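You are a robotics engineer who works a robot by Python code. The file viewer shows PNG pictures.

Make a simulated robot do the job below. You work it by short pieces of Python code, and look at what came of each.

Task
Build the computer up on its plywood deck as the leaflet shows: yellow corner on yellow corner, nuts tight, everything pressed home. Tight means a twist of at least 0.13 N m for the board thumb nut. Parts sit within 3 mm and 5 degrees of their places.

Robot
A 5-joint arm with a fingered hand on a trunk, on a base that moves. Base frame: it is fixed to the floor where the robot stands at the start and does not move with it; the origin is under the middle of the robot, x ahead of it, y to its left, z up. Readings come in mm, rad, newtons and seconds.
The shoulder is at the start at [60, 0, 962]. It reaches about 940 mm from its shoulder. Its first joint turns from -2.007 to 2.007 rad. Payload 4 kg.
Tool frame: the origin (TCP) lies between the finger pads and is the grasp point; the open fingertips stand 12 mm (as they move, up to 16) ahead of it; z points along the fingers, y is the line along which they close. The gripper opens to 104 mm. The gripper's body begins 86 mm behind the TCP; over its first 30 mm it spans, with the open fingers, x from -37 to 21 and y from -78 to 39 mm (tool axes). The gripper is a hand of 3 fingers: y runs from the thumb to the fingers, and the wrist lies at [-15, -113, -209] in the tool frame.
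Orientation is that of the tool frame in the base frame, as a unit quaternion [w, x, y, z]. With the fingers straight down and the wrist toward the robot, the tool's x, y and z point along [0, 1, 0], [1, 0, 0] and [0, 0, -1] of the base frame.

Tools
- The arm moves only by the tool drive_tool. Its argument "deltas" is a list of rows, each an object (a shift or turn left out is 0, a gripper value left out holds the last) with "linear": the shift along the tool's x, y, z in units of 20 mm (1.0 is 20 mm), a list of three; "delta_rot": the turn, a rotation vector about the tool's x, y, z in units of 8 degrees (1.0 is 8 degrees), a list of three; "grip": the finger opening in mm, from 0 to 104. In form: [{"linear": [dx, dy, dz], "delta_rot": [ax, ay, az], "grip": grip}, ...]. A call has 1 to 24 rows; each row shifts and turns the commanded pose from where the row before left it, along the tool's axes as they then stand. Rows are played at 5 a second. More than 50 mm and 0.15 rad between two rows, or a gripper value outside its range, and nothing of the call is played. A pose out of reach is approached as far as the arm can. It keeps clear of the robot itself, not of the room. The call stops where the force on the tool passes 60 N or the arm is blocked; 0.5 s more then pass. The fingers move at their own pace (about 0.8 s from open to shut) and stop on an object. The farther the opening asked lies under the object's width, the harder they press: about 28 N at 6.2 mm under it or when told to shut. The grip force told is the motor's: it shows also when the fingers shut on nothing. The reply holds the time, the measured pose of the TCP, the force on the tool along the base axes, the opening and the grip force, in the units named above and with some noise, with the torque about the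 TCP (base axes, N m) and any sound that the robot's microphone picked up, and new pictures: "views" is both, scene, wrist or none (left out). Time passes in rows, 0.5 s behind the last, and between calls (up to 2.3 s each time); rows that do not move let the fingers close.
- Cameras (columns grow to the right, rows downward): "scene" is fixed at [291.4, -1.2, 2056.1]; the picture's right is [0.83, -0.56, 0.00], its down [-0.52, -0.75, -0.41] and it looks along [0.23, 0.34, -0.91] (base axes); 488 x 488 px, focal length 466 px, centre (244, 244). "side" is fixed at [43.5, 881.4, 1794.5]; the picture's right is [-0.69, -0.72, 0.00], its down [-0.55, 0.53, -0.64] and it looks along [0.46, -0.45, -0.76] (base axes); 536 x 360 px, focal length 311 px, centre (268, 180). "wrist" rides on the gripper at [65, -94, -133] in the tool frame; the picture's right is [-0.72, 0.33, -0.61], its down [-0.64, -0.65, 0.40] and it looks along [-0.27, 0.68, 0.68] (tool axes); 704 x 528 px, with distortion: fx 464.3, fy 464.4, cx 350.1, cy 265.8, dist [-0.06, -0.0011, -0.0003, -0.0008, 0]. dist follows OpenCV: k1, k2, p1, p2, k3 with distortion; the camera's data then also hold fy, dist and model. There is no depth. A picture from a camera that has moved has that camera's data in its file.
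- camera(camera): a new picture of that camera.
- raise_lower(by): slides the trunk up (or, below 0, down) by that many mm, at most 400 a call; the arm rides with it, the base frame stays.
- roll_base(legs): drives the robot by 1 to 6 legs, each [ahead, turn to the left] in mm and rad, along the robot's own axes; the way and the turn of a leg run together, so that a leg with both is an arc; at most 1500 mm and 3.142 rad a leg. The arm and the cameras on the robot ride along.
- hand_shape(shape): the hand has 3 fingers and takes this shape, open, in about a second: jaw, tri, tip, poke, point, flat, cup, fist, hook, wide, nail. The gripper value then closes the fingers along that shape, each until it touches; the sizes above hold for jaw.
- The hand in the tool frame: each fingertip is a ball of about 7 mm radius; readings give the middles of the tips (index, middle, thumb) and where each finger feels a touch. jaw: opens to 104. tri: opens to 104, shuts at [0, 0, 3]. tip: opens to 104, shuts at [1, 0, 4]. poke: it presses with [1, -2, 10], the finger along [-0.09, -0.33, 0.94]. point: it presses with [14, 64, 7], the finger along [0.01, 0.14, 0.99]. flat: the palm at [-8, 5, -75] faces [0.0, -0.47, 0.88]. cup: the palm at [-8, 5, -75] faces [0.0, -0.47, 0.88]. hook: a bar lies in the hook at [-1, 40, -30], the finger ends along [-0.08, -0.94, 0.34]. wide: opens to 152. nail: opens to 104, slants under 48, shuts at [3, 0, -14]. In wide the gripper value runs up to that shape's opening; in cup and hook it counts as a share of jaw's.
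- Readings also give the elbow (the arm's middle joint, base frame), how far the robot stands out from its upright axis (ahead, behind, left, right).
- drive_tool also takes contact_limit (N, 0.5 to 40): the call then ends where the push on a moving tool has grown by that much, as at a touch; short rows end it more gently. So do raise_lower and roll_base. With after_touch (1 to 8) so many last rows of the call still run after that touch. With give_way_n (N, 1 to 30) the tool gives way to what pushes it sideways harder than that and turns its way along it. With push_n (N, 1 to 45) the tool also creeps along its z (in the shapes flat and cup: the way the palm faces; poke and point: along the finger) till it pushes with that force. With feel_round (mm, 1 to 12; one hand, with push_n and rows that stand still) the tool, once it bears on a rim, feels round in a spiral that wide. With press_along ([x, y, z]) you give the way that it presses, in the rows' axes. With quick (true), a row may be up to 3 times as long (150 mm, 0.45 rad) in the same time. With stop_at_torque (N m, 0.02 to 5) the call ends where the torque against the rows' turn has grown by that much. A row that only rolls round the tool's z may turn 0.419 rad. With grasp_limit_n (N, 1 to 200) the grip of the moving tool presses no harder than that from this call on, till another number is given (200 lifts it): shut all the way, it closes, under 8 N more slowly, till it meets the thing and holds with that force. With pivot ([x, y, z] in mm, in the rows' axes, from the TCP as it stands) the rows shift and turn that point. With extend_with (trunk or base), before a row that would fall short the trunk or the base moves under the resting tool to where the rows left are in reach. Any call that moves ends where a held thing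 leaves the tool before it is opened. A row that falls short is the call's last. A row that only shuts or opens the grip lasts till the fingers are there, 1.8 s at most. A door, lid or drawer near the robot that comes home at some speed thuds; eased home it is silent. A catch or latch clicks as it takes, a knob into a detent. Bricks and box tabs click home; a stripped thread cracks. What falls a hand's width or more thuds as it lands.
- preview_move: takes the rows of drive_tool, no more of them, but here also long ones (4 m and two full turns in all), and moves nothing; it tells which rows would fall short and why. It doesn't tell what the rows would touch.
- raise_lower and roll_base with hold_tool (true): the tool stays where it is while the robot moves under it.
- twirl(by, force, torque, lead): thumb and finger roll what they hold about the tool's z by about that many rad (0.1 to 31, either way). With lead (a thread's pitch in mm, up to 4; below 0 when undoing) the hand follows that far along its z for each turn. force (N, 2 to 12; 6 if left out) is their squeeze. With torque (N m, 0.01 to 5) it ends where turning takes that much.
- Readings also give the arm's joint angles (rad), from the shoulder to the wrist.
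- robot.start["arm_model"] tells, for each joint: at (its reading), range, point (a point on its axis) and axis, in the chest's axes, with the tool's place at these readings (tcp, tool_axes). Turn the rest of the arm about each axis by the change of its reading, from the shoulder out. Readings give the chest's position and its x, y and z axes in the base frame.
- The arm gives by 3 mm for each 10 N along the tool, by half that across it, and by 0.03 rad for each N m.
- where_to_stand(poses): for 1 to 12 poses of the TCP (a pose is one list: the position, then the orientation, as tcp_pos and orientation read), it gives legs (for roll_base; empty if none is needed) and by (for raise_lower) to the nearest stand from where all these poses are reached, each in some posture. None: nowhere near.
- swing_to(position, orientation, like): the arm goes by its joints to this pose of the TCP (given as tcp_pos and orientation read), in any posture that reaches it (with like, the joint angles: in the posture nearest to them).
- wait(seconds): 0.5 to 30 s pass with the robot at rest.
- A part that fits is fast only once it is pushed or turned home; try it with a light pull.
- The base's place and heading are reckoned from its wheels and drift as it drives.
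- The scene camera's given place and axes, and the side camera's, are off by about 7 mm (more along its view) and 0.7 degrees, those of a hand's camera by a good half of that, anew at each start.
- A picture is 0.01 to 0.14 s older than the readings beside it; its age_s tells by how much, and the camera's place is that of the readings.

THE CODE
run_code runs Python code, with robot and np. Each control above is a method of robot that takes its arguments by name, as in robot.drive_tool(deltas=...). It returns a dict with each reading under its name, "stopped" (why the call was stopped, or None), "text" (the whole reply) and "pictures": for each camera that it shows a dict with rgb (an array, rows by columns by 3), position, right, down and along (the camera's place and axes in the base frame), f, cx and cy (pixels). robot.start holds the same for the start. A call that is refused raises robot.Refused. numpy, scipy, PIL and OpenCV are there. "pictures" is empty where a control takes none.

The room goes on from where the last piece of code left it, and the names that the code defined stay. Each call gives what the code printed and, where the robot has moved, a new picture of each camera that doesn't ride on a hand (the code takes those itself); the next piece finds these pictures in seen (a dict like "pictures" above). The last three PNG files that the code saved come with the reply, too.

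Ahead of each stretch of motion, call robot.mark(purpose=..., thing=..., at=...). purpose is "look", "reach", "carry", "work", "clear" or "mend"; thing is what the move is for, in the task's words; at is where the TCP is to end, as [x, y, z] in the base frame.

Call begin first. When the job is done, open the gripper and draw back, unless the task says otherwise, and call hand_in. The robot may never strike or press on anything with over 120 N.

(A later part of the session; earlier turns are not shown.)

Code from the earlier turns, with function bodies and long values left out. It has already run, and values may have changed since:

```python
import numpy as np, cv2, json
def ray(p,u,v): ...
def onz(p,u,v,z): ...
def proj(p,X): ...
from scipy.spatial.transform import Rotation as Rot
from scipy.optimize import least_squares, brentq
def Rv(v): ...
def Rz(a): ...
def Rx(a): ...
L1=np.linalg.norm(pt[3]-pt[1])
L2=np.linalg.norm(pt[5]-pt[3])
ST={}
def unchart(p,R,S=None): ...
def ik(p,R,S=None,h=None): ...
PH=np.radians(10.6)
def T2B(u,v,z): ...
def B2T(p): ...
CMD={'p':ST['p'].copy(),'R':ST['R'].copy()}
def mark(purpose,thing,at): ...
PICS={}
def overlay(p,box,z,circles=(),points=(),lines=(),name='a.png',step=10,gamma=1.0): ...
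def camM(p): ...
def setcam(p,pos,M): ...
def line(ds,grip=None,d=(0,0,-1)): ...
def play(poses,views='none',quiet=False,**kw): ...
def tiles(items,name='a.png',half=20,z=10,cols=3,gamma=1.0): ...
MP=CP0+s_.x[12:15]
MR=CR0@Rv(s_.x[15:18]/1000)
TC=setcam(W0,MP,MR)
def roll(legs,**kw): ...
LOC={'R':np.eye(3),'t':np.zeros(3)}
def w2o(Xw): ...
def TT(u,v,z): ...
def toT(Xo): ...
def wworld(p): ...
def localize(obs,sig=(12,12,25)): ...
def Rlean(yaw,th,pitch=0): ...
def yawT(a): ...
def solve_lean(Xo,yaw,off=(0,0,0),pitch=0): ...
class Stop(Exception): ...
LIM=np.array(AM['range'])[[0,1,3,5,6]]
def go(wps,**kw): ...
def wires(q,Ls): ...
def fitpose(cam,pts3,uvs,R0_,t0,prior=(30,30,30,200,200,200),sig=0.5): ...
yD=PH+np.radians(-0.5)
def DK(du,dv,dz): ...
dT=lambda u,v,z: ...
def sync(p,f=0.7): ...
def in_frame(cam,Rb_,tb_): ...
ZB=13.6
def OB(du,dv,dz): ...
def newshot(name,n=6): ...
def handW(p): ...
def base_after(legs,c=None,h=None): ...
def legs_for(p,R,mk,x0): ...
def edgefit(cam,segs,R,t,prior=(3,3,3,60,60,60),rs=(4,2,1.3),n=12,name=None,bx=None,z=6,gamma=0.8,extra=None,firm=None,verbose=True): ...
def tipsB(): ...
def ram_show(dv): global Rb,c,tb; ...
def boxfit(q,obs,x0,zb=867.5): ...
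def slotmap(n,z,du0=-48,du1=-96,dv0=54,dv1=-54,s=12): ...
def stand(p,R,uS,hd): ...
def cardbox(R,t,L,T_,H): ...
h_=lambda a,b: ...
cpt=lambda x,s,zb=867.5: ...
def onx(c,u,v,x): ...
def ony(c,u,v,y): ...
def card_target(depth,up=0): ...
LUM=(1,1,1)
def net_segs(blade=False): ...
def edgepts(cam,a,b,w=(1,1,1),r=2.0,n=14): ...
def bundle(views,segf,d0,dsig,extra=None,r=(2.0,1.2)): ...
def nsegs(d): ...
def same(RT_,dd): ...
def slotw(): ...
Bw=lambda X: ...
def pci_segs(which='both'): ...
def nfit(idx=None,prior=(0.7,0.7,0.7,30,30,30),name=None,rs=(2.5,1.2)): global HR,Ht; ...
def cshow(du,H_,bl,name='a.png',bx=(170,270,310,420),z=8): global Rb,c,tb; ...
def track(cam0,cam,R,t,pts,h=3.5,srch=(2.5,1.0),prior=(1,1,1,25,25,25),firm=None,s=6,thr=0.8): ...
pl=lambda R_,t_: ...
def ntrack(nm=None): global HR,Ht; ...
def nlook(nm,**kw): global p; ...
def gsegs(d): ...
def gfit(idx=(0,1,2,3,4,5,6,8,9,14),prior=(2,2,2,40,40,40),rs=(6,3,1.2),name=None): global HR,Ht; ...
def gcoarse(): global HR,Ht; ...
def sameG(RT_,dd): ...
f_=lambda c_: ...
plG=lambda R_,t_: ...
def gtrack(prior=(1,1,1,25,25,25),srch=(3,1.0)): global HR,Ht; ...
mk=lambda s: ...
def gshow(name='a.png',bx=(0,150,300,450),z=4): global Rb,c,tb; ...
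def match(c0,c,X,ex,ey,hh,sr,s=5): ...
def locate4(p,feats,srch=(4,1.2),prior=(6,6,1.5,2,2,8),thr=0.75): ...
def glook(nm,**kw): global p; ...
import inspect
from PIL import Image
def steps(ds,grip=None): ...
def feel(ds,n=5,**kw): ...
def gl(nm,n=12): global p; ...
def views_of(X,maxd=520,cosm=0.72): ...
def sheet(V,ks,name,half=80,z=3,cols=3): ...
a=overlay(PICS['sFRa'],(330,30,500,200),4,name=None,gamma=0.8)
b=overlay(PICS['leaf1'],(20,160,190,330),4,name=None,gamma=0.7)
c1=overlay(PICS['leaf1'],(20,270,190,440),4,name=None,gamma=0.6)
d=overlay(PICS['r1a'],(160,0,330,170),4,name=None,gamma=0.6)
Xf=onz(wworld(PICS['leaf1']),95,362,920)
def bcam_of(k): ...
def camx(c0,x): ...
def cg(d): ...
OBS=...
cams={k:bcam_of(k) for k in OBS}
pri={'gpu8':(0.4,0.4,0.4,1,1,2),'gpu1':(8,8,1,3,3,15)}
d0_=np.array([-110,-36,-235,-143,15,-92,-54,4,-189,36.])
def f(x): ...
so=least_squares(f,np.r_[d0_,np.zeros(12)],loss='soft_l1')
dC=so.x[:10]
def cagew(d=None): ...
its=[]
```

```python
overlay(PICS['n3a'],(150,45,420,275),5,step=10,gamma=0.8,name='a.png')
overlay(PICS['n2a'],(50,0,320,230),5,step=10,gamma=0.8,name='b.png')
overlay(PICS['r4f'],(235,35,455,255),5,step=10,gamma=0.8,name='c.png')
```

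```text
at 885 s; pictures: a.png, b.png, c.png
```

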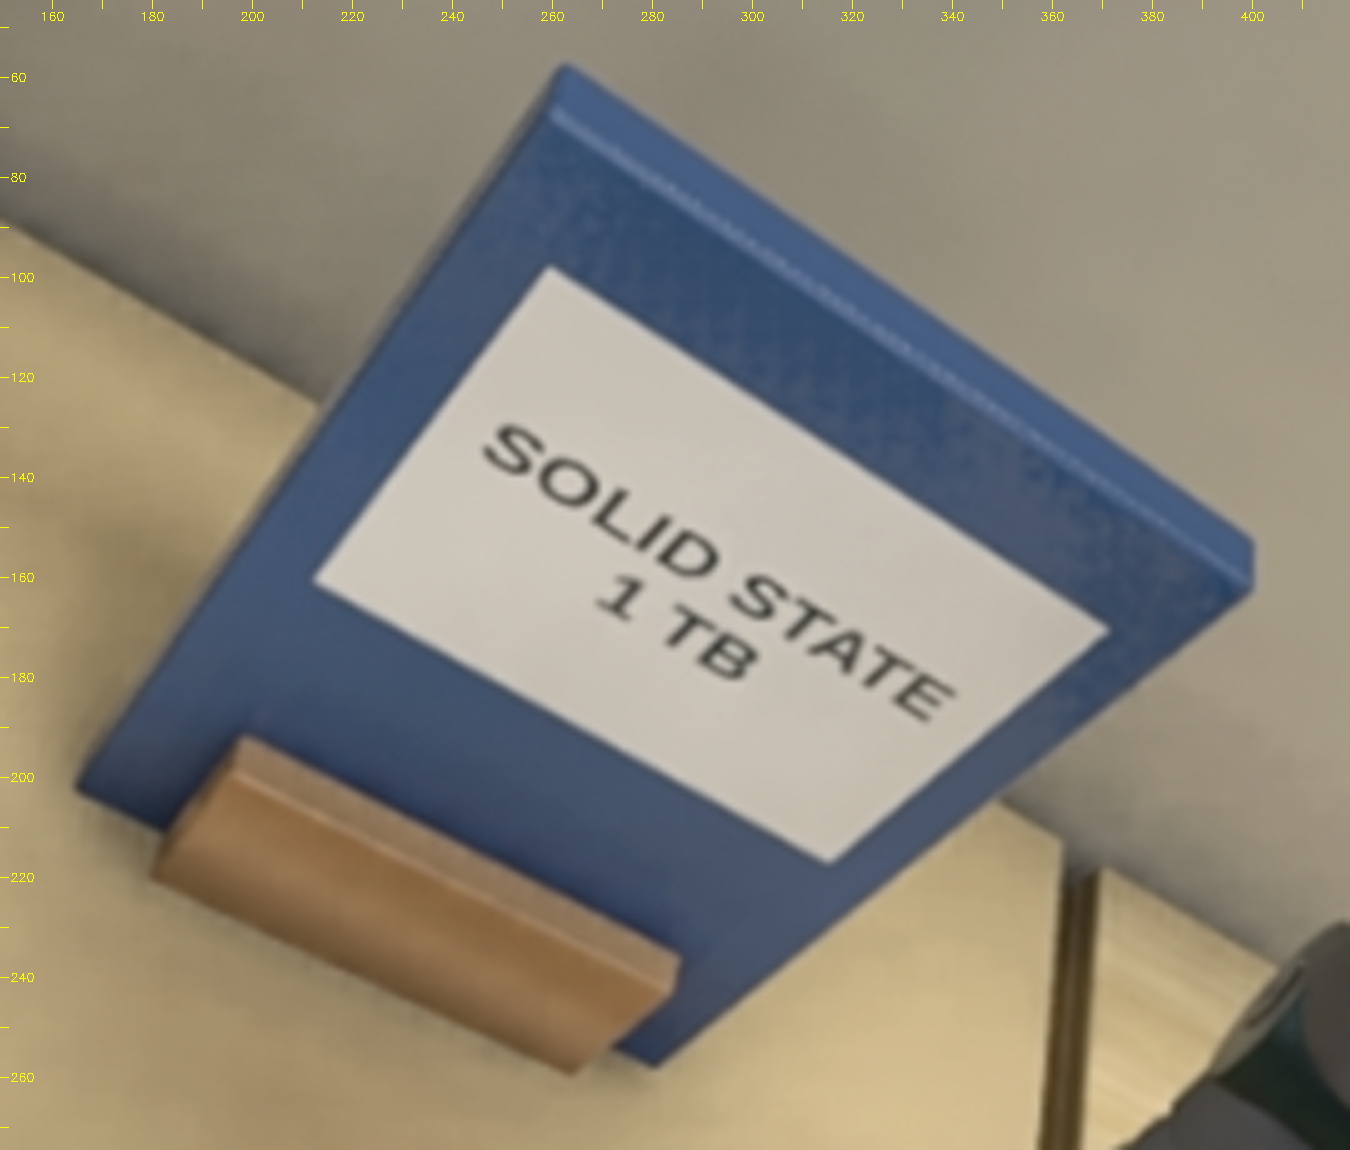

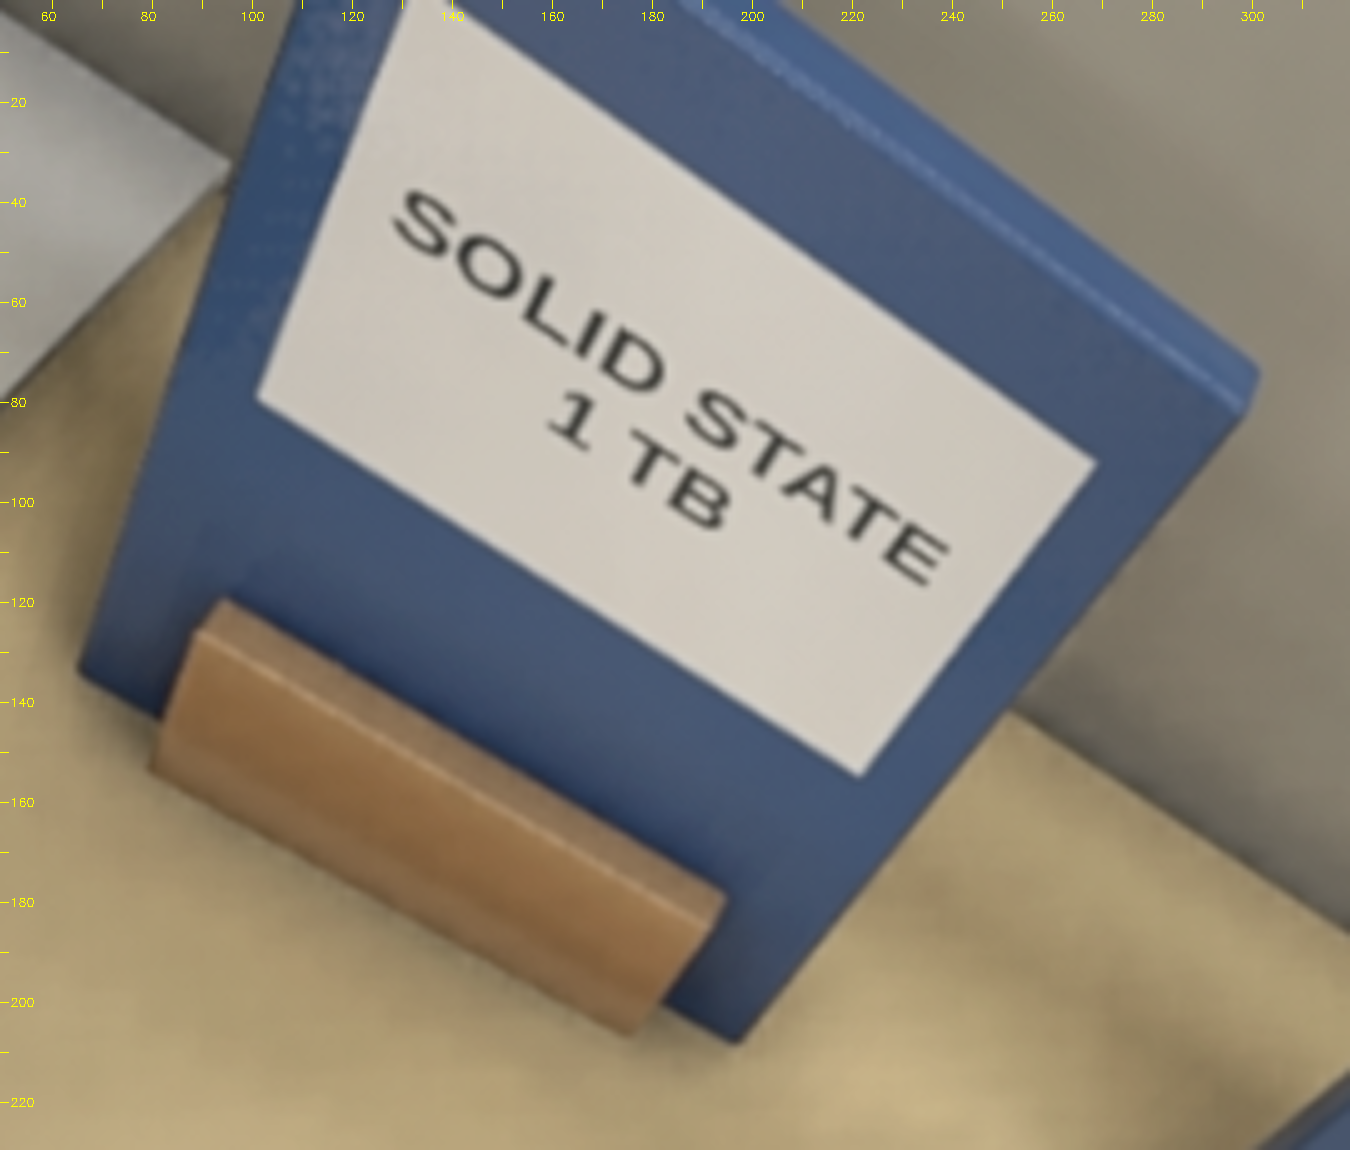

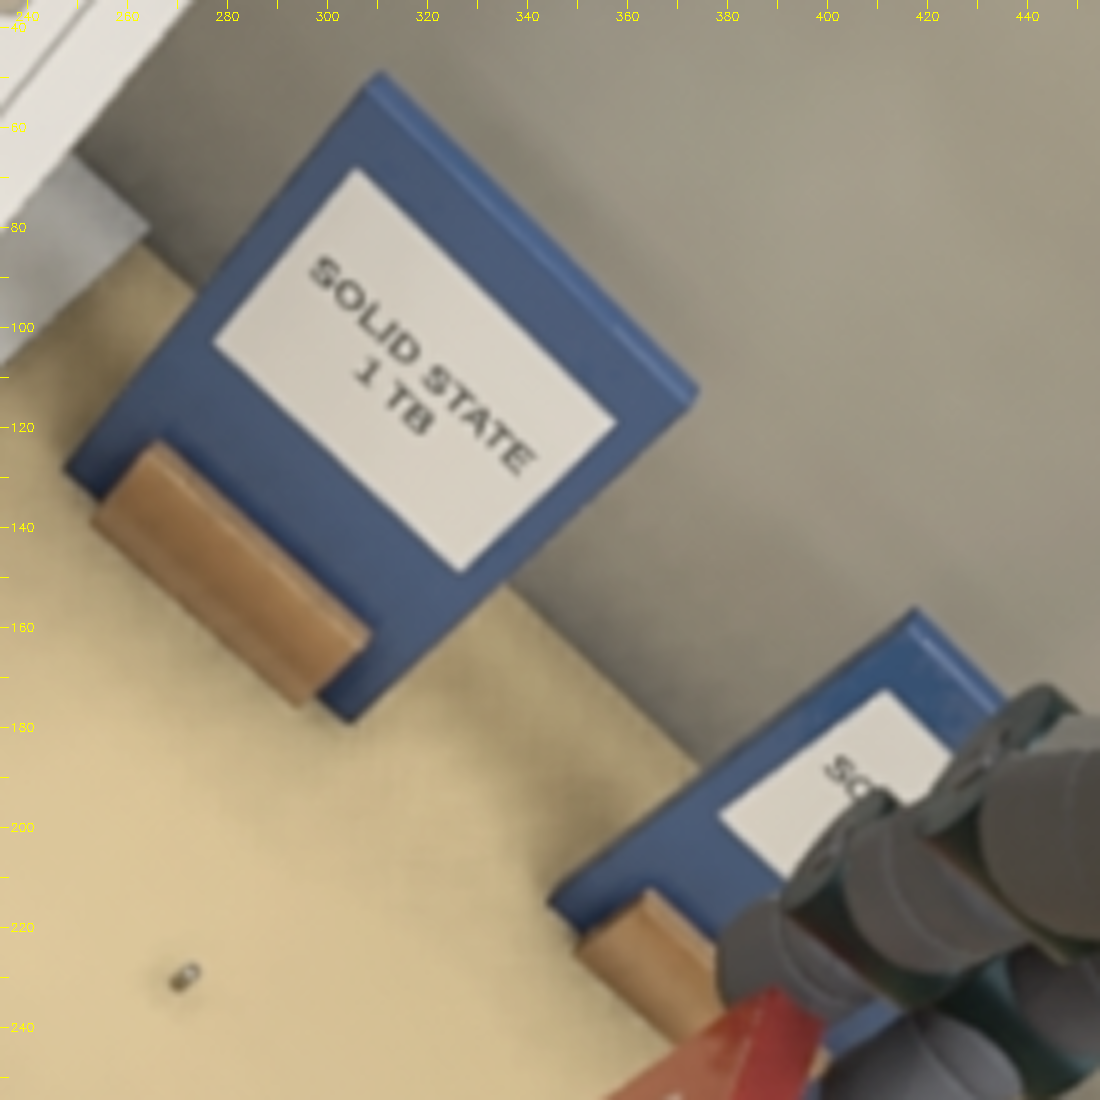

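```python
def dpts(d):
    a,b,H,lx,z0,z1=d
    return {k:np.array(v,float) for k,v in dict(tLB=(-a,b,0),tLF=(-a,-b,0),tRB=(a,b,0),tRF=(a,-b,0),bL=(-a,-b,-H),bR=(a,-b,-H),TL=(-lx,-b,z0),TR=(lx,-b,z0),BL=(-lx,-b,z1),BR=(lx,-b,z1)).items()}
DO=[('n3a',1,dict(tLB=(262.6,57),tLF=(259.8,66.6),tRB=(400.6,152.6),tRF=(400.4,162.8),bL=(164.4,202.6),bR=(280.4,258.4),TL=(259.4,97.6),TR=(371.8,170.8),BR=(315.4,217.4),BL=(212,160.6))),
 ('n2a',0,dict(tRB=(302.2,73.6),tRF=(298.4,83),bL=(64.8,133.6),bR=(197.2,208.8),TR=(269.4,92),BR=(221.8,155.2),BL=(100.6,79.4))),
 ('n2a',1,dict(tLB=(398.5,149),bL=(279,254))),('n3a',0,dict(bR=(60.5,152))),
 ('r4f',0,dict(tLB=(310.6,48.2),tRB=(374.8,112.4),bL=(247,128.4),bR=(304.6,179.4),TL=(305.8,68),TR=(358,119.2),BR=(326.6,149.2),BL=(276.8,103))),
 ('r4f',1,dict(tLB=(417.4,155.6),bL=(343.8,215.2),TL=(411.6,172.2),BL=(378.2,197.8)))]
vk=['n3a','n2a','r4f'];wc={k:dict(wworld(PICS[k]),rgb=PICS[k]['rgb']) for k in vk}
def dpose(y,H):
    R=Rz(PH-np.pi/2+y[2]/1000)@Rx(y[3]/1000);return R,T2B(y[0],y[1],860)+R@[0,0,H]
def f(x):
    P=dpts(x[:6]);o=[]
    for k,j,ob in DO:
        i=vk.index(k);c_=camx(wc[k],x[14+6*i:20+6*i]);R_,t_=dpose(x[6+4*j:10+4*j],x[2]);o+=[(proj(c_,t_+R_@P[n])-uv)/0.4 for n,uv in ob.items()]
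    return np.r_[np.hstack(o),x[14:]/np.tile([4,4,0.8,2.5,2.5,8],3)]
so=least_squares(f,np.r_[34,3,100,27,-17,-63,912,36,0,0,912,-82,0,0,np.zeros(18)],loss='soft_l1');x=so.x
sd_=np.sqrt(np.diag(np.linalg.inv(so.jac.T@so.jac)))
print(np.round(x[:6],2).tolist(),np.round(sd_[:6],2).tolist());print(np.round(x[6:14],1),np.round(sd_[6:14],1));print(np.round(x[14:].reshape(3,6),1),so.fun.std())
dD=x[:6].copy();DRV=[dpose(x[6+4*j:10+4*j],x[2]) for j in(0,1)]
c_=camx(wc['n3a'],x[14:20])
print('wall/table edge',[B2T(onz(c_,u,v,860)) for u,v in[(150,88),(212,125),(352,205),(404,237)]])
print('cheek',[DRV[1][0].T@(onz(c_,u,v,860)-DRV[1][1]) for u,v in[(179.6,220),(264,259.7)]])
c_=camx(wc['r4f'],x[26:32]);print('leaflet stand corner',B2T(onz(c_,264,80,861)))
```

```text
[34.5, 3.2, 98.42, 28.15, -11.49, -55.02] [0.12, 0.11, 0.37, 0.1, 0.17, 0.23]
[913.4  34.7  -4.2   1.6 912.8 -85.   -3.7   3.3] [2.5 3.2 6.8 5.9 2.5 3.2 7.5 5.2]
[[-0.5 -1.8  0.3  0.  -1.9  1.2]
 [ 0.7 -2.1  0.   0.2  2.   0.5]
 [-0.2  7.1 -0.2  0.4  0.3  0.8]] 0.6081742287305741
wall/table edge [array([977.4, -20.2, 860. ]), array([976.5, -58.6, 860. ]), array([ 977.8, -164.8,  860. ]), array([ 976.5, -214.8,  860. ])]
cheek [array([-24.8,  -9.1, -98.4]), array([ 24.4,  -9.1, -98.4])]
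leaflet stand corner [980.5  89.  861. ]
at 885 s; pictures: none, as the robot has not moved
```

```python
pD=w2o(DRV[0][1]+[0,0,-10-(-4)]);RD=Rlean(yawT(-0.2),0)
print(np.round(RD,2),toT(pD))
legs=legs_for(pD,RD,lambda s:[(-90,0.44),(s,0.05)],-650)
c_,h_2,S_=base_after(legs);print('shoulder',toT(S_),L1,L2,LIM)
for dz in(0,40,70): print(dz,np.round(ik(pD+[0,0,dz],RD,S_,h_2),2))
for du in(-52.9,-90.8):
    for z_ in(77,110,150):
        X=OB(du,-191,z_);R_=Rlean(yawT(0.64),0)
        hd=Rz(h_2)@[1,0,0.];s=least_squares(lambda s:[1000*unchart(X,R_,S_+s[0]*hd)[2]],[0.]).x[0]
        print(du,z_,round(s),toT(S_+s*hd),np.round(ik(X,R_,S_+s*hd,h_2),2))
c1_,h1_,S1_=base_after(legs[:1]);print('hand after leg 1',toT(c1_+Rz(h1_-ST['h'])@(ST['p']-ST['c'])),'after leg 2',toT(c_+Rz(h_2-ST['h'])@(ST['p']-ST['c'])))
# thumb and finger outline in the tool's y,z from the last picture
tc=dict(TC,rgb=PICS['d0']['rgb']);print(PICS['d0']['tips'])
def onx(c_,u,v,x): o,d=ray(c_,u,v);return o+d*(x-o[0])/d[0]
for nm,(u,v),x_ in[('thumb IP',(318,410),9),('index DIP',(352,282),14),('index PIP',(395,238),15)]: print(nm,onx(tc,u,v,x_))
```

```text
[[-0.1  1.  -0. ]
 [ 1.   0.1  0. ]
 [ 0.   0.  -1. ]] [913.3  34.7 952.4]
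legs [[-90.0, 0.44], [-646.415, 0.05]] base [183.3 -37.1 962.1] 98.6 joints [ 1.7  0.8  0.9  0.8  0.  -0. ]
shoulder [174.3  22.2 962.1] 341.38355262080216 356.5882499466296 [[-2.   2. ]
 [-0.3  2.7]
 [ 0.   2.6]
 [-2.   2. ]
 [-3.   3. ]]
0 [ 1.7  0.8  0.9  0.8  0.  -0. ]
40 [ 1.7  0.8  0.8  0.9  0.  -0. ]
70 [ 1.7  0.8  0.7  1.   0.  -0. ]
-52.9 77 159 [150.5 179.4 962.1] [ 1.7 -0.1  2.1  0.5 -0.  -0. ]
-52.9 110 159 [150.5 179.4 962.1] [ 1.7 -0.1  2.1  0.6 -0.  -0. ]
-52.9 150 159 [150.5 179.4 962.1] [ 1.7 -0.2  2.   0.7 -0.  -0. ]
-90.8 77 159 [150.5 179.4 962.1] [ 1.7 -0.2  2.2  0.5 -0.  -0. ]
-90.8 110 159 [150.5 179.4 962.1] [ 1.7 -0.3  2.2  0.6 -0.  -0. ]
-90.8 150 159 [150.5 179.4 962.1] [ 1.7 -0.3  2.1  0.7 -0.  -0. ]
hand after leg 1 [ 666.2  536.6 1038.7] after leg 2 [ 749.7  -76.4 1038.7]
[[5.9, 17.3, 4.1], [-11.0, 19.4, 4.1], [0.4, -18.8, 3.1]]
thumb IP [  9.  -31.3 -17.6]
index DIP [14.  25.4 -9.9]
index PIP [ 15.   36.9 -31.3]
at 885 s; pictures: none, as the robot has not moved
```

```python
legs=legs_for(pD,RD,lambda s:[(-90,0.35),(s,0.23)],-650)
c_,h_2,S_=base_after(legs);print('shoulder',toT(S_),[round(float(v),2) for v in ik(pD+[0,0,50],RD,S_,h_2)])
mark('reach','drive',pD)
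r=roll(legs)
if r['stopped']: raise Stop(r['stopped'])
p=newshot('d1',10);q=wworld(p)
DRVB=(2*dD[0],2*dD[1],dD[2])
overlay(p,(0,0,704,528),2,step=20,gamma=0.9,lines=wires(q,cardbox(*DRV[0],*DRVB)+cardbox(*DRV[1],*DRVB)),points=[proj(q,T2B(789,91,861))])
```

```text
legs [[-90.0, 0.35], [-646.992, 0.23]] base [179.2 -36.  962.1] 103.8 joints [ 1.8  0.8  0.8  0.8  0.  -0. ]
shoulder [164.9  22.2 962.1] [1.81, 0.87, 0.64, 0.99, 0.0, -0.0]
time_s=889.7 | stopped=None | force=[0.7, -0.1, 1.2] | moment=[0.01, 0.04, -0.02] | finger_gap=22.5 | grip_force=0.0 | tcpT [ 719.2  -86.9 1037.6]
   base [152.5 -39.7  97.8] shoulder [144.3  19.7 962.3] odo [158.2, -6.8, 1.889] stands [286.0, 286.0, 326.0, 605.0] off cmd [ 1.6  2.6 -4.3] [-0.005, -0.008, 0.003]
at 890 s; pictures: scene, side, a.png
```

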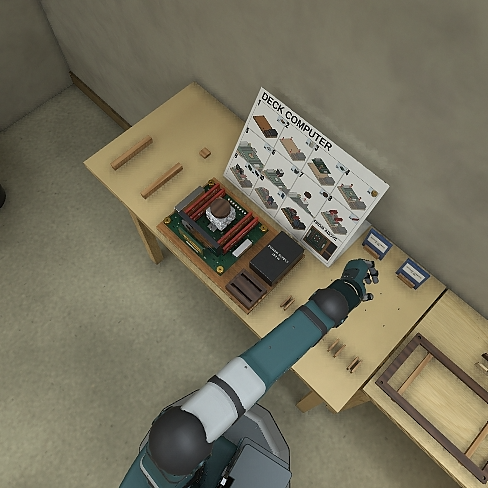

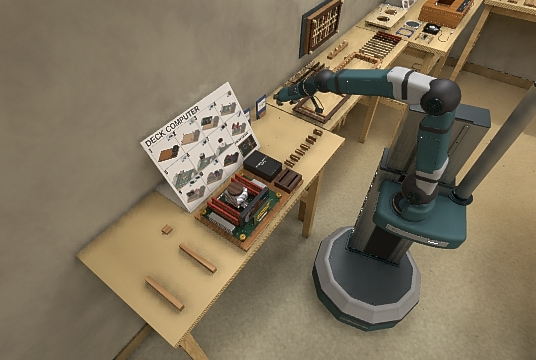

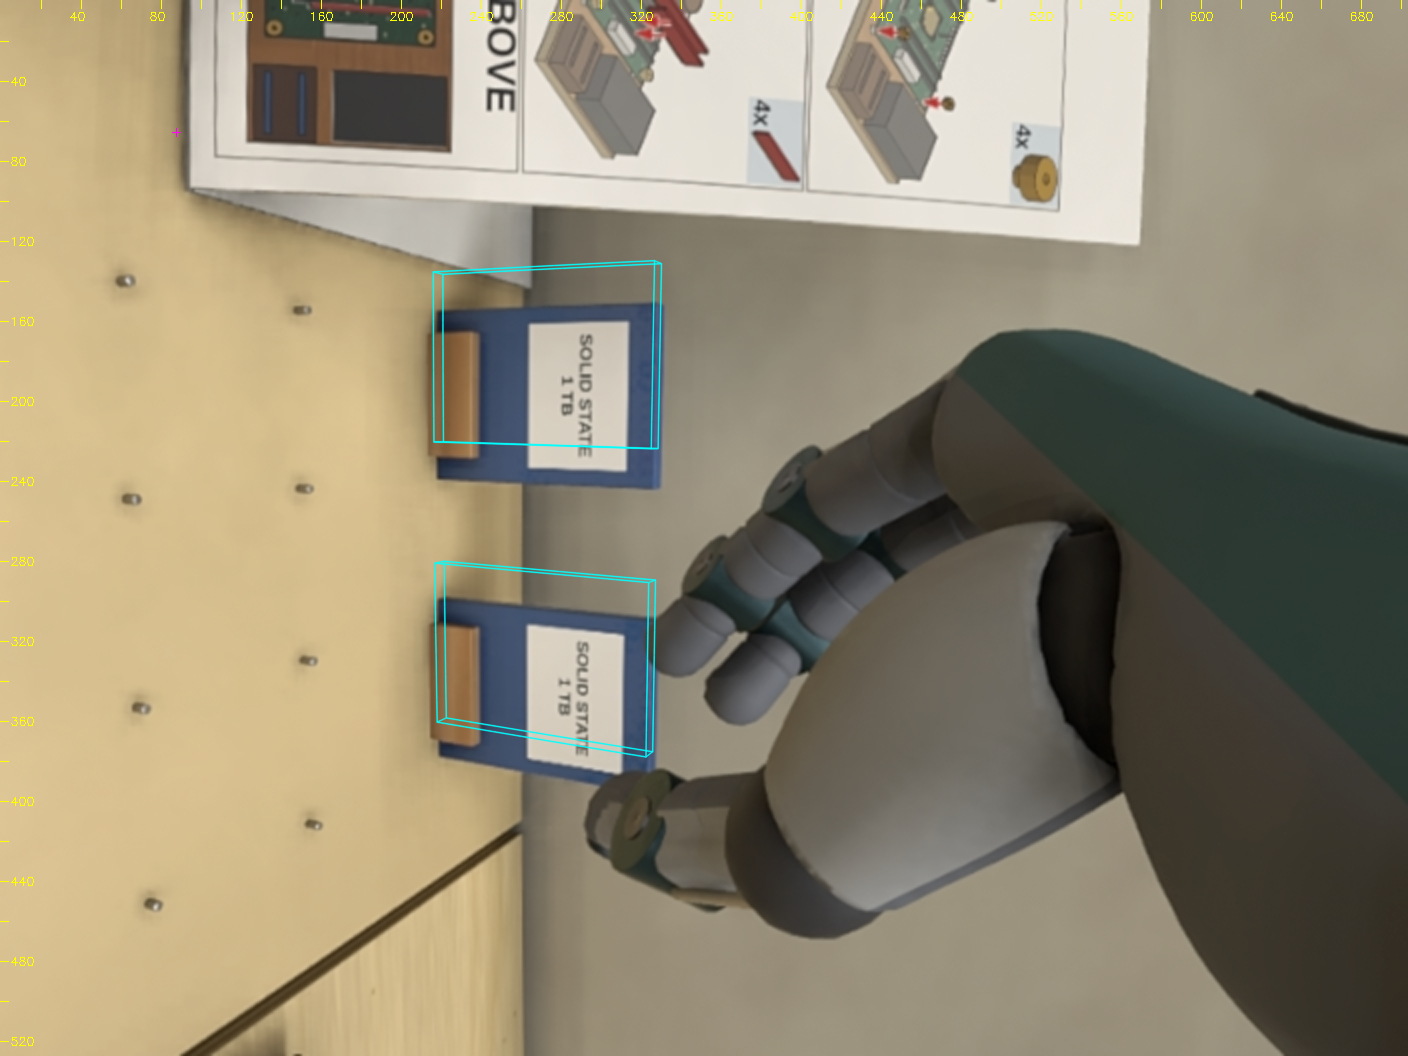

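```python
P_=dpts(dD);Dw=lambda j,n:DRV[j][1]+DRV[j][0]@P_[n]
ob=[(p,Dw(0,n),uv) for n,uv in dict(bL=(218.3,155.3),bR=(218.3,239.3),tLB=(331.3,150.8),tRB=(329.8,243.8),TL=(314.3,160.3),TR=(312.8,235.3),BL=(263.8,161.8),BR=(264.3,233.3)).items()]
ob+=[(p,Dw(1,n),uv) for n,uv in dict(bL=(218.8,298.8),bR=(219.3,377.8),TL=(311.8,316.8),BL=(263.3,312.3),BR=(263.3,378.8)).items()]
localize(ob,sig=(40,40,40))
q=wworld(p);print('leaflet corner',B2T(onz(q,94.8,93.8,861)),'table back edge',[B2T(onz(q,261.5,v,860)) for v in(150,280,400)])
pp,RR,al,q7,th=solve_lean(w2o(DRV[0][1]+[0,0,-10]),yawT(-0.2),off=(0,0,4));print('lean',np.degrees(th),toT(pp))
for dz in(0,30,50,70):
    j=ik(pp+[0,0,dz],RR);print(dz,None if j is None else [round(float(v),2) for v in j])
print('heading',np.degrees(ST['h']-yawT(0)))
```

```text
localize [  3.2 -10.5  -6.5] res px [ 0.2 -0.1  0.2 -0.3  0.1  2.1 -0.2  0.1 -0.4  0.4 -0.2  0.1  0.1  0.  -0.9 -0.   0.   0.   0.4 -0.6 -0.7 -0.  -0.4 -1.  -0.5 -1. ] shoulderT [164.3  18.9 962.3] dyaw deg -5.61
leaflet corner [790.5  90.8 861. ] table back edge [array([976.8,  82.1, 860. ]), array([977.8, -42.9, 860. ]), array([ 977.5, -165.9,  860. ])]
lean 0.18058639394689918 [913.3  34.7 952.4]
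0 [1.8, 0.85, 0.82, 0.83, 0.01, -0.0]
30 [1.8, 0.86, 0.72, 0.92, 0.01, -0.0]
50 [1.8, 0.87, 0.63, 0.99, 0.01, -0.0]
70 [1.8, 0.91, 0.51, 1.07, 0.01, -0.0]
heading 103.41920197602776
at 890 s; pictures: none, as the robot has not moved
```

```python
sync(p,0.8)
a0,q0_,_,_=unchart(CMD['p'],CMD['R'])
go([(TT(835,0,1026),(a0+3*al)/4,(q0_+3*q7)/4),(pp+dT(-8,0,52),al,q7),(pp+[0,0,30],al,q7)],step=45,grip=22)
p=newshot('d2',10);q=wworld(p)
overlay(p,(120,220,420,480),4,step=10,gamma=0.8,lines=wires(q,cardbox(*DRV[0],*DRVB)),points=[proj(q,Dw(0,n)) for n in('TL','TR','BL','BR')])
```

```text
time_s=892.5 | stopped=None | force=[0.3, 0.2, 0.4] | moment=[0.01, -0.03, 0.02] | finger_gap=21.9 | grip_force=0.1 | tcpT [891.1 -37.1 982.2]
   off cmd [-0.4  0.6 -0.2] [-0.003, -0.009, 0.005]
at 893 s; pictures: scene, side, a.png
```

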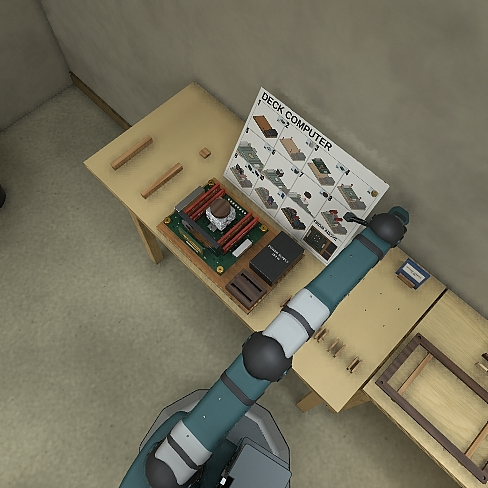

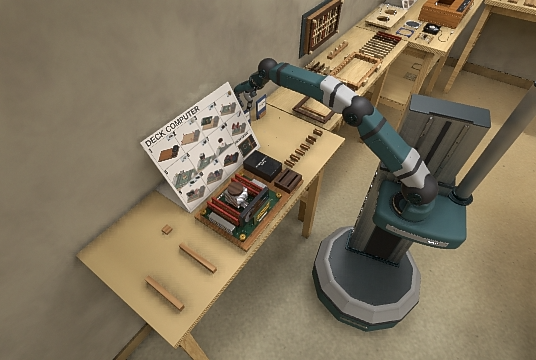

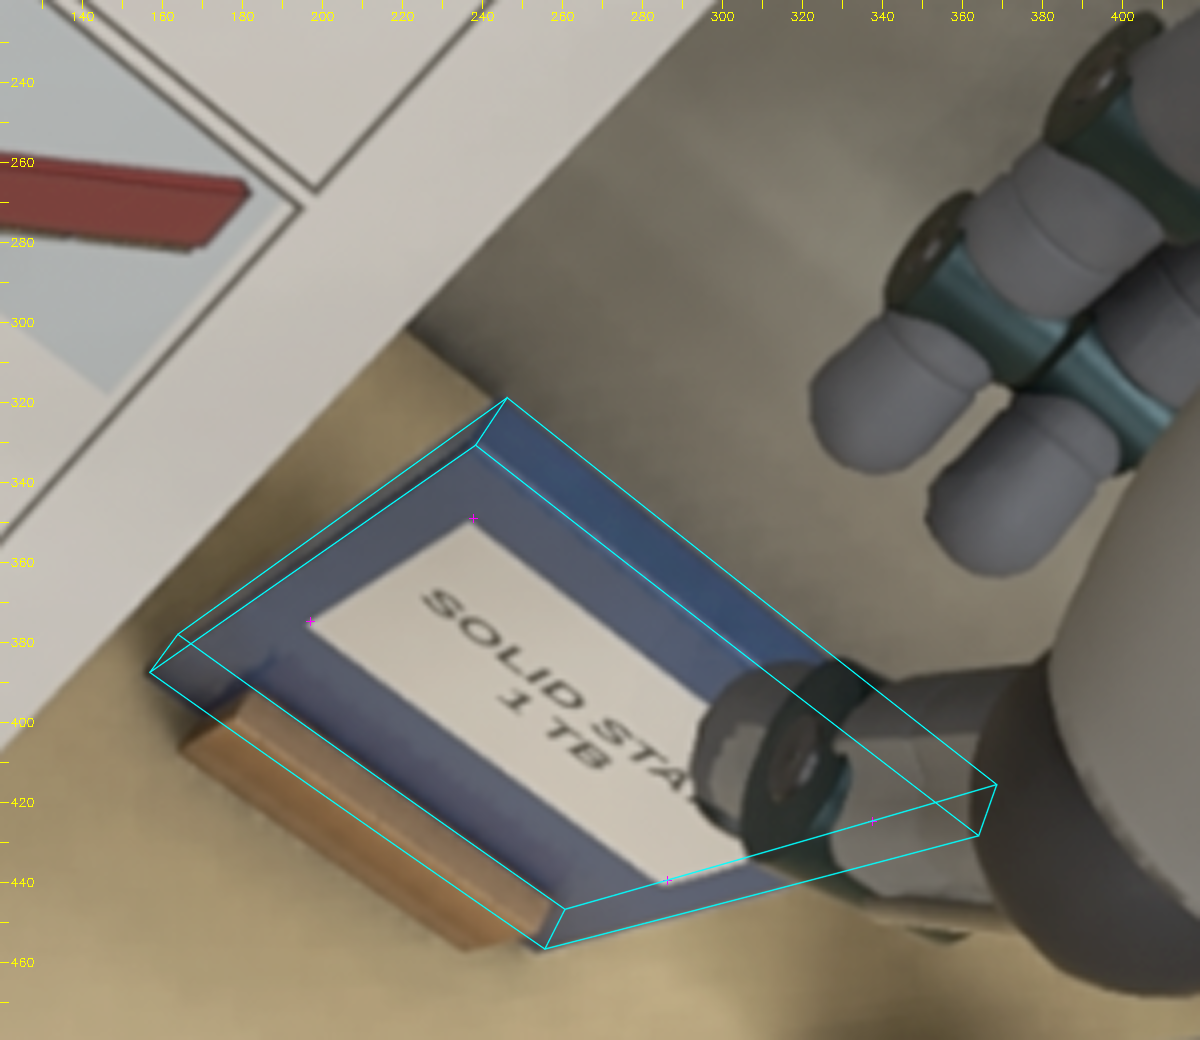

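```python
BLU=(-1,-0.2,1.2)
def dsegs(d):
    a,b,H,lx,z0,z1=d
    return [((-lx+2,-b,z0),(-6,-b,z0),LUM),((-lx,-b,z0-3),(-lx,-b,z1+3),LUM),((-lx+2,-b,z1),(lx-6,-b,z1),LUM),((lx,-b,z1+2),(lx,-b,z1+9),LUM),   #0-3 label
      ((-a,b,-4),(-a,b,-H+5),LUM),((-a+2,b,0),(-10,b,0),LUM),((a,-b,-62),(a,-b,-H+3),LUM),((-a+1,-b,-H),(-26,-b,-H),LUM),   #4-7 outline
      ((-a+2,-b,-H),(a-3,-b,-H),LUM),((-a,-b+1,-H),(-a,b-1,-H),LUM),((-a,-b+1,0),(-a,b-1,0),LUM)]   #8 whole foot, 9,10 ends
Rw,tw=edgefit(q,[dsegs(dD)[i] for i in(0,1,2,3,4,5,6,7,10)],*DRV[0],prior=(2,2,0.7,10,10,10),rs=(3,1.2),name='a.png',z=4)
print(B2T(tw),np.round(np.degrees(Rot.from_matrix(Rz(-PH)@Rw@Rz(np.pi/2)).as_rotvec()),2).tolist())
ph,Rh=handW(p);print('tips',np.round([Rw.T@(ph+Rh@np.array(t_)-tw) for t_ in p['tips']],1).tolist(),'hand rot',np.round(np.degrees(Rot.from_matrix(Rw.T@Rh@np.diag([-1,1,-1.])).as_rotvec()),2).tolist())
e=np.array([0,0,-10.])-Rw.T@(ph+Rh@[-1,0,4]-tw);print(e)
assert abs(e[0])<4 and abs(e[1])<4
p1=CMD['p']+LOC['R']@Rw@e;al,q7,_,_=unchart(CMD['p'],CMD['R'])
go([(p1+[0,0,14],al,q7),(p1,al,q7)],step=14,quiet=True)
p=newshot('d3',10);q=wworld(p);ph,Rh=handW(p)
Rw,tw=edgefit(q,[dsegs(dD)[i] for i in(0,1,2,4,5,6,7,10)],Rw,tw,prior=(2,2,0.7,10,10,10),rs=(3,1.2),name='b.png',z=4)
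print(B2T(tw),np.round(np.degrees(Rot.from_matrix(Rz(-PH)@Rw@Rz(np.pi/2)).as_rotvec()),2).tolist())
tp=np.array([Rw.T@(ph+Rh@np.array(t_)-tw) for t_ in p['tips']]);print('tips',np.round(tp,1).tolist(),'hand rot',np.round(np.degrees(Rot.from_matrix(Rw.T@Rh@np.diag([-1,1,-1.])).as_rotvec()),2).tolist())
```

```text
edgefit 106 of 108 med [-0.3  0.1  0.  -0.2 -0.6  0.4 -0.2  0.   0. ] shift [-1.   0.   0.6  7.4  4.5 -0.6] sd [0.3 0.1 0.5 1.8 1.9 2.6]
[912.3  34.9 959.1] [0.46, 0.09, -0.27]
tips [[-6.4, 17.6, 19.0], [10.4, 18.6, 18.6], [-0.7, -18.4, 19.7]] hand rot [0.58, -0.44, 0.36]
[ -0.6  -0.4 -29. ]
  edgefit 88 of 96 med [-0.3  0.2  0.  -0.6  0.3 -0.   0.   0. ] shift [-0.9 -0.4  0.2 -2.3 -2.9  3.6] sd [0.4 0.1 0.6 2.  2.3 2.9]
[911.4  34.7 959.3] [0.3, -0.05, -0.07]
tips [[-7.0, 18.6, -10.4], [9.8, 19.6, -10.9], [-1.4, -17.5, -9.7]] hand rot [0.5, -0.33, 0.18]
at 894 s; pictures: scene, side, a.png, b.png
```

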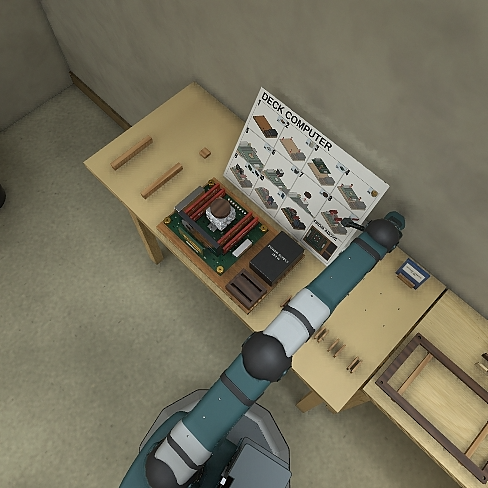

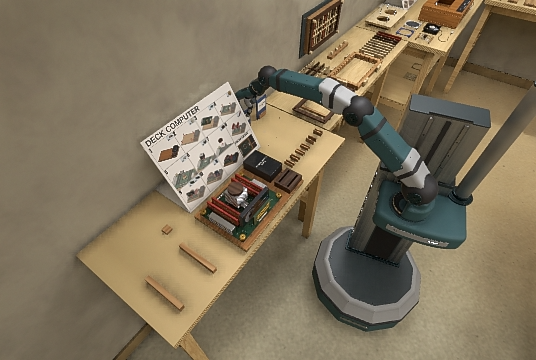

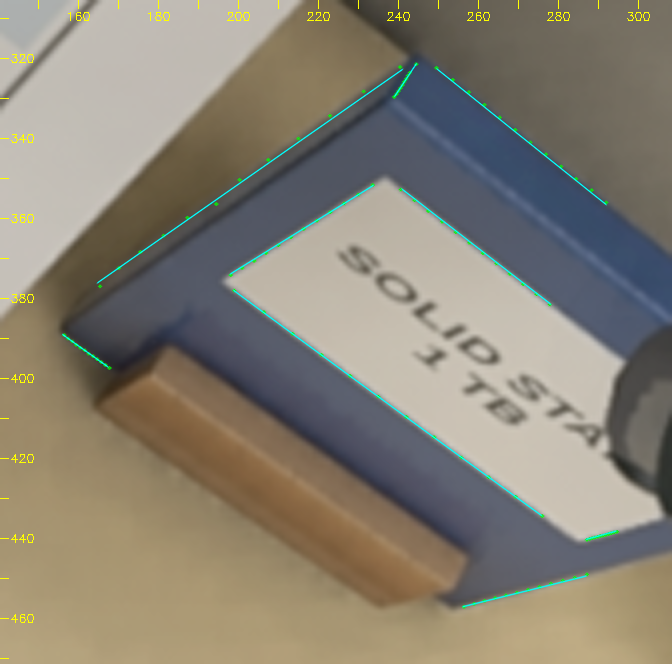

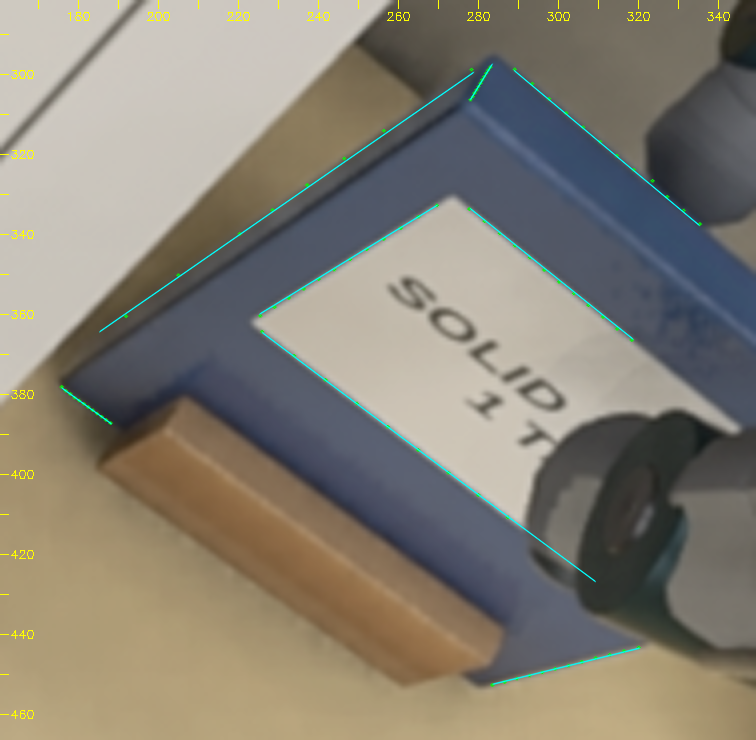

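```python
p1=CMD['p']+LOC['R']@Rw@[0,-0.4,0]
r=play([(p1,CMD['R'],0),(p1,CMD['R'],0)],grasp_limit_n=20);print(r['fingertips'])
assert r['grip_force']>10
ph1=ph+(p1-p['cp'])@LOC['R'];HR,Ht=Rh.T@Rw,Rh.T@(tw-ph1)
mark('carry','drive',OB(-52.9,-191,80))
r=play(line([3,7,11,13],d=(0,0,1)));print(r['fingertips'])
p=newshot('d4',10);tc=dict(TC,rgb=p['rgb'])
def dsegs(d):
    a,b,H,lx,z0,z1=d
    return [((-lx+2,-b,z0),(-8,-b,z0),LUM),((-lx,-b,z0-3),(-lx,-b,z1+3),LUM),((-lx+2,-b,z1),(8,-b,z1),LUM),((lx,-b,z1+2),(lx,-b,z1+9),LUM),   #0-3 label
      ((-a,-b,-4),(-a,-b,-H+5),LUM),((-a+2,b,0),(-17,b,0),LUM),((a,-b,-68),(a,-b,-H+3),LUM),((-a+1,-b,-H),(-26,-b,-H),LUM),   #4-7 outline
      ((-a+2,-b,-H),(a-3,-b,-H),LUM),((-a,b,-4),(-a,b,-H+5),LUM),((-a,-b+1,0),(-a,b-1,0),LUM)]   #8 whole foot, 9 left back edge, 10 top's end
overlay(p,(150,270,370,480),5,step=10,gamma=0.8,lines=wires(tc,cardbox(HR,Ht,*DRVB)+[np.array([Ht+HR@P_[n] for n in('TL','TR','BR','BL','TL')])]))
```

```text
time_s=895.3 | stopped=None | force=[0.1, 0.0, -0.3] | moment=[0.02, -0.02, -0.02] | finger_gap=1.3 | grip_force=20.6 | tcpT [891.2 -36.4 953.2]
   > touch: [[7.8, 1.8, 4.4], [-12.6, 0.9, 4.4], [0.8, -4.7, 2.2]]
   off cmd [ 0.5  0.6 -0.2] [-0.005, -0.01, 0.004]
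[[7.7, 6.1, 4.3], [-11.5, 6.2, 3.5], [0.6, -9.7, 3.1]]
time_s=896.6 | stopped=None | force=[-0.1, -0.4, -0.8] | moment=[-0.03, -0.02, 0.0] | finger_gap=1.0 | grip_force=20.0 | tcpT [890.7 -36.3 987. ]
   > touch: [[7.1, 2.0, 4.4], [-11.6, 0.5, 3.8], [1.1, -4.6, 3.1]]
   off cmd [ 0.   0.6 -0.4] [-0.005, -0.01, 0.006]
[[7.0, 5.7, 4.0], [-11.5, 6.2, 3.5], [0.6, -9.7, 3.1]]
at 897 s; pictures: scene, side, a.png
```

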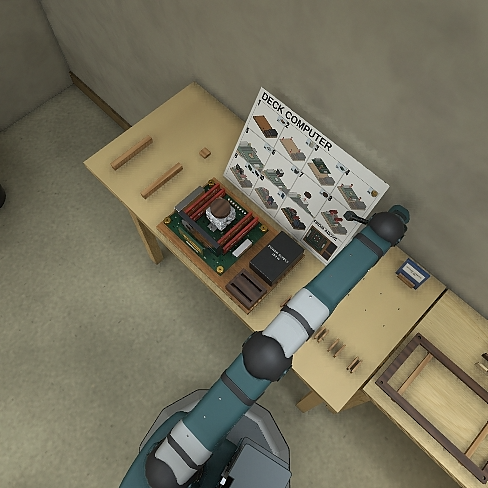

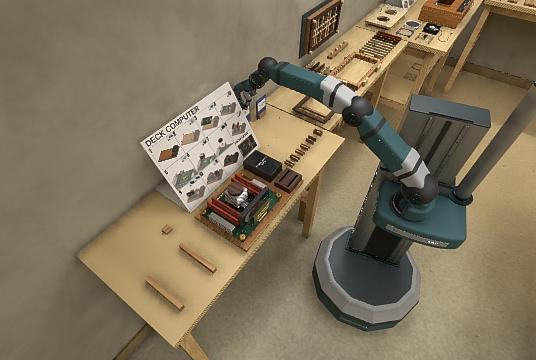

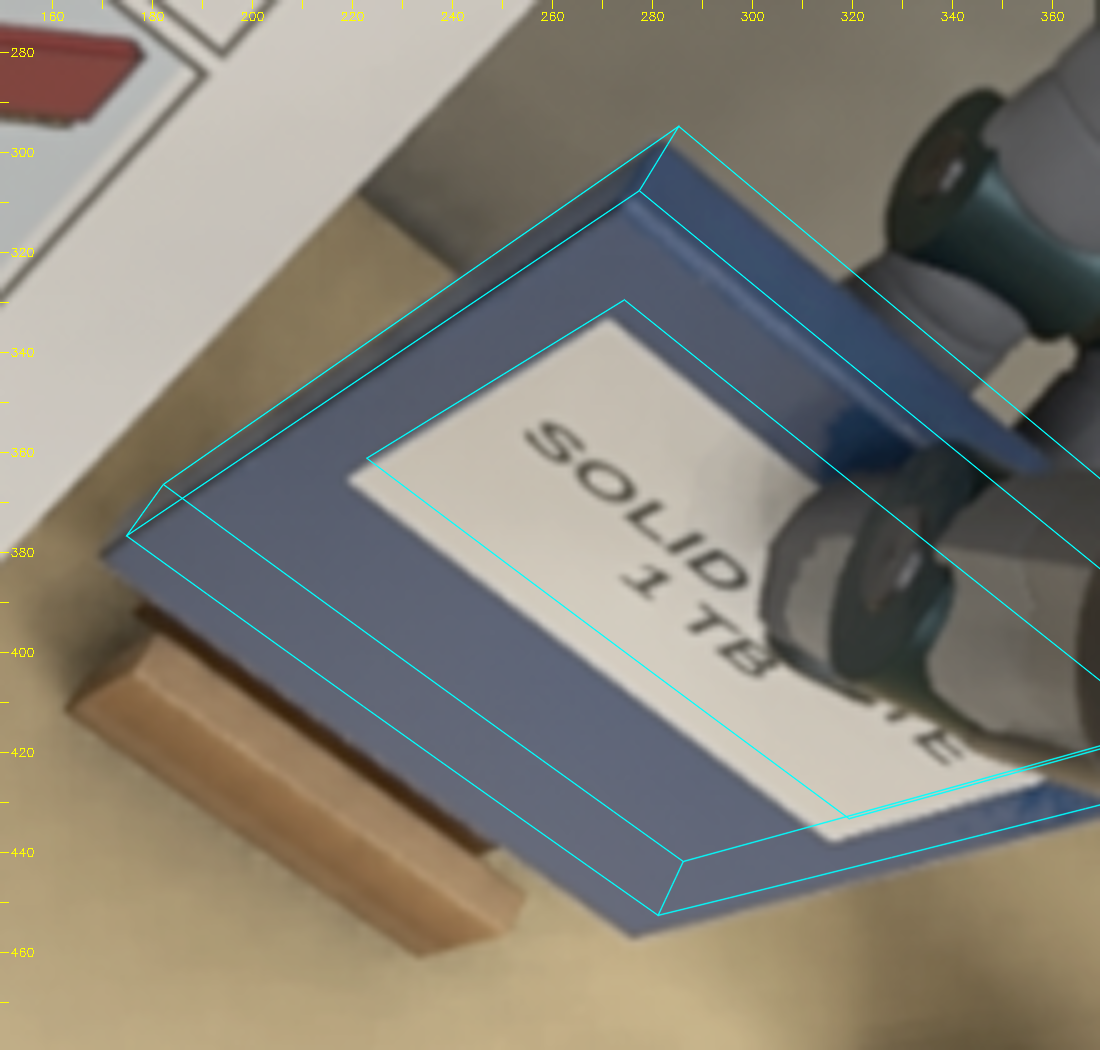

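```python
HR,Ht,res=fitpose(tc,[P_[n] for n in('bL','bR','TL','BL','BR','tLB')],[(169.8,381),(276.4,457.4),(271.2,333.2),(219,365.6),(316.4,438.2),(282.2,297.6)],HR,Ht,prior=(3,3,3,50,50,50));print(res)
def epts(cam,segs,R,t,r):
    c_=dict(in_frame(cam,R,t),rgb=cam['rgb']);return [edgepts(c_,s[0],s[1],s[2],r=r) for s in segs]
def eres(c_,s,E):
    X=np.linspace(s[0],s[1],7);uv=proj(c_,X);d=uv[-1]-uv[0];n_=np.linalg.norm(d);d=d/n_;nn=np.array([-d[1],d[0]])
    return (E-uv[0])@nn-np.interp((E-uv[0])@d,(uv-uv[0])@d,(uv-uv[0])@nn)
def dshow():
    M=np.diag([-1,1,-1.]);print('  in hand',np.round(Ht,2).tolist(),'rot',np.round(np.degrees(Rot.from_matrix(HR@M).as_rotvec()),2).tolist(),'tips in drive',np.round([HR.T@(np.array(t_)-Ht) for t_ in p['tips']],1).tolist())
HR,Ht=edgefit(tc,[dsegs(dD)[i] for i in(0,1,2,3,4,5,6,8)],HR,Ht,prior=(2,2,2,40,40,40),rs=(2.5,1.2),name='a.png',z=4);dshow()
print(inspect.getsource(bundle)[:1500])
```

```text
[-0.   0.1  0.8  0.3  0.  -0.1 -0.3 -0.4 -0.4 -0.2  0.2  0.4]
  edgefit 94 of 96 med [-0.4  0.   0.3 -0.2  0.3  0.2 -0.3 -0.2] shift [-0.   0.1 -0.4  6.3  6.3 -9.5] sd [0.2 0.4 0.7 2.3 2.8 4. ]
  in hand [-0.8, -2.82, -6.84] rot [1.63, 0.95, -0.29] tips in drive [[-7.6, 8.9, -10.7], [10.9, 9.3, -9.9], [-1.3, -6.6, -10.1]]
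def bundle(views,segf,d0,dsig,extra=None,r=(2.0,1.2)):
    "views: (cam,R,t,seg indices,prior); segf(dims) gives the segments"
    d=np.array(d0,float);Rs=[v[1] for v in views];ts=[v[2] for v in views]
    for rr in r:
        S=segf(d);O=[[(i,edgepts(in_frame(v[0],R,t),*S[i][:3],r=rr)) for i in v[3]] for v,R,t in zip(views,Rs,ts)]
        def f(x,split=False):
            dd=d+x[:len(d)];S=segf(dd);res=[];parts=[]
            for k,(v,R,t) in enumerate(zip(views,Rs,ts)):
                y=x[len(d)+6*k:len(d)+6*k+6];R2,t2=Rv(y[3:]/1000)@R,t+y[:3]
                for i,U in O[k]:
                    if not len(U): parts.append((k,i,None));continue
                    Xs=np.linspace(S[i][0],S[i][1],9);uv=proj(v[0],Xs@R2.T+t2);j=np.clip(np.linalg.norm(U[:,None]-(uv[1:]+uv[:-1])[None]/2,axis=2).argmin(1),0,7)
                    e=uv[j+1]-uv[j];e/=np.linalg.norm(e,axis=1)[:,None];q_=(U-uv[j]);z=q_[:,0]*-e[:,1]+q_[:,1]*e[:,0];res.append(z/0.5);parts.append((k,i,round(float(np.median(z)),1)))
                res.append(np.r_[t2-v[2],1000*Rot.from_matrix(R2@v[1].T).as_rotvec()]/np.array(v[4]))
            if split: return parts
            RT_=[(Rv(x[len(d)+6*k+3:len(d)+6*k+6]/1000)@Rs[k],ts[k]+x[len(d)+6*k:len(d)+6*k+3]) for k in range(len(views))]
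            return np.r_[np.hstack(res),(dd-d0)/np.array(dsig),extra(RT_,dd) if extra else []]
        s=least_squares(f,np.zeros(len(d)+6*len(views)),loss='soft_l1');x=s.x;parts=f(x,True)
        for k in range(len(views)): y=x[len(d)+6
at 897 s; pictures: a.png
```

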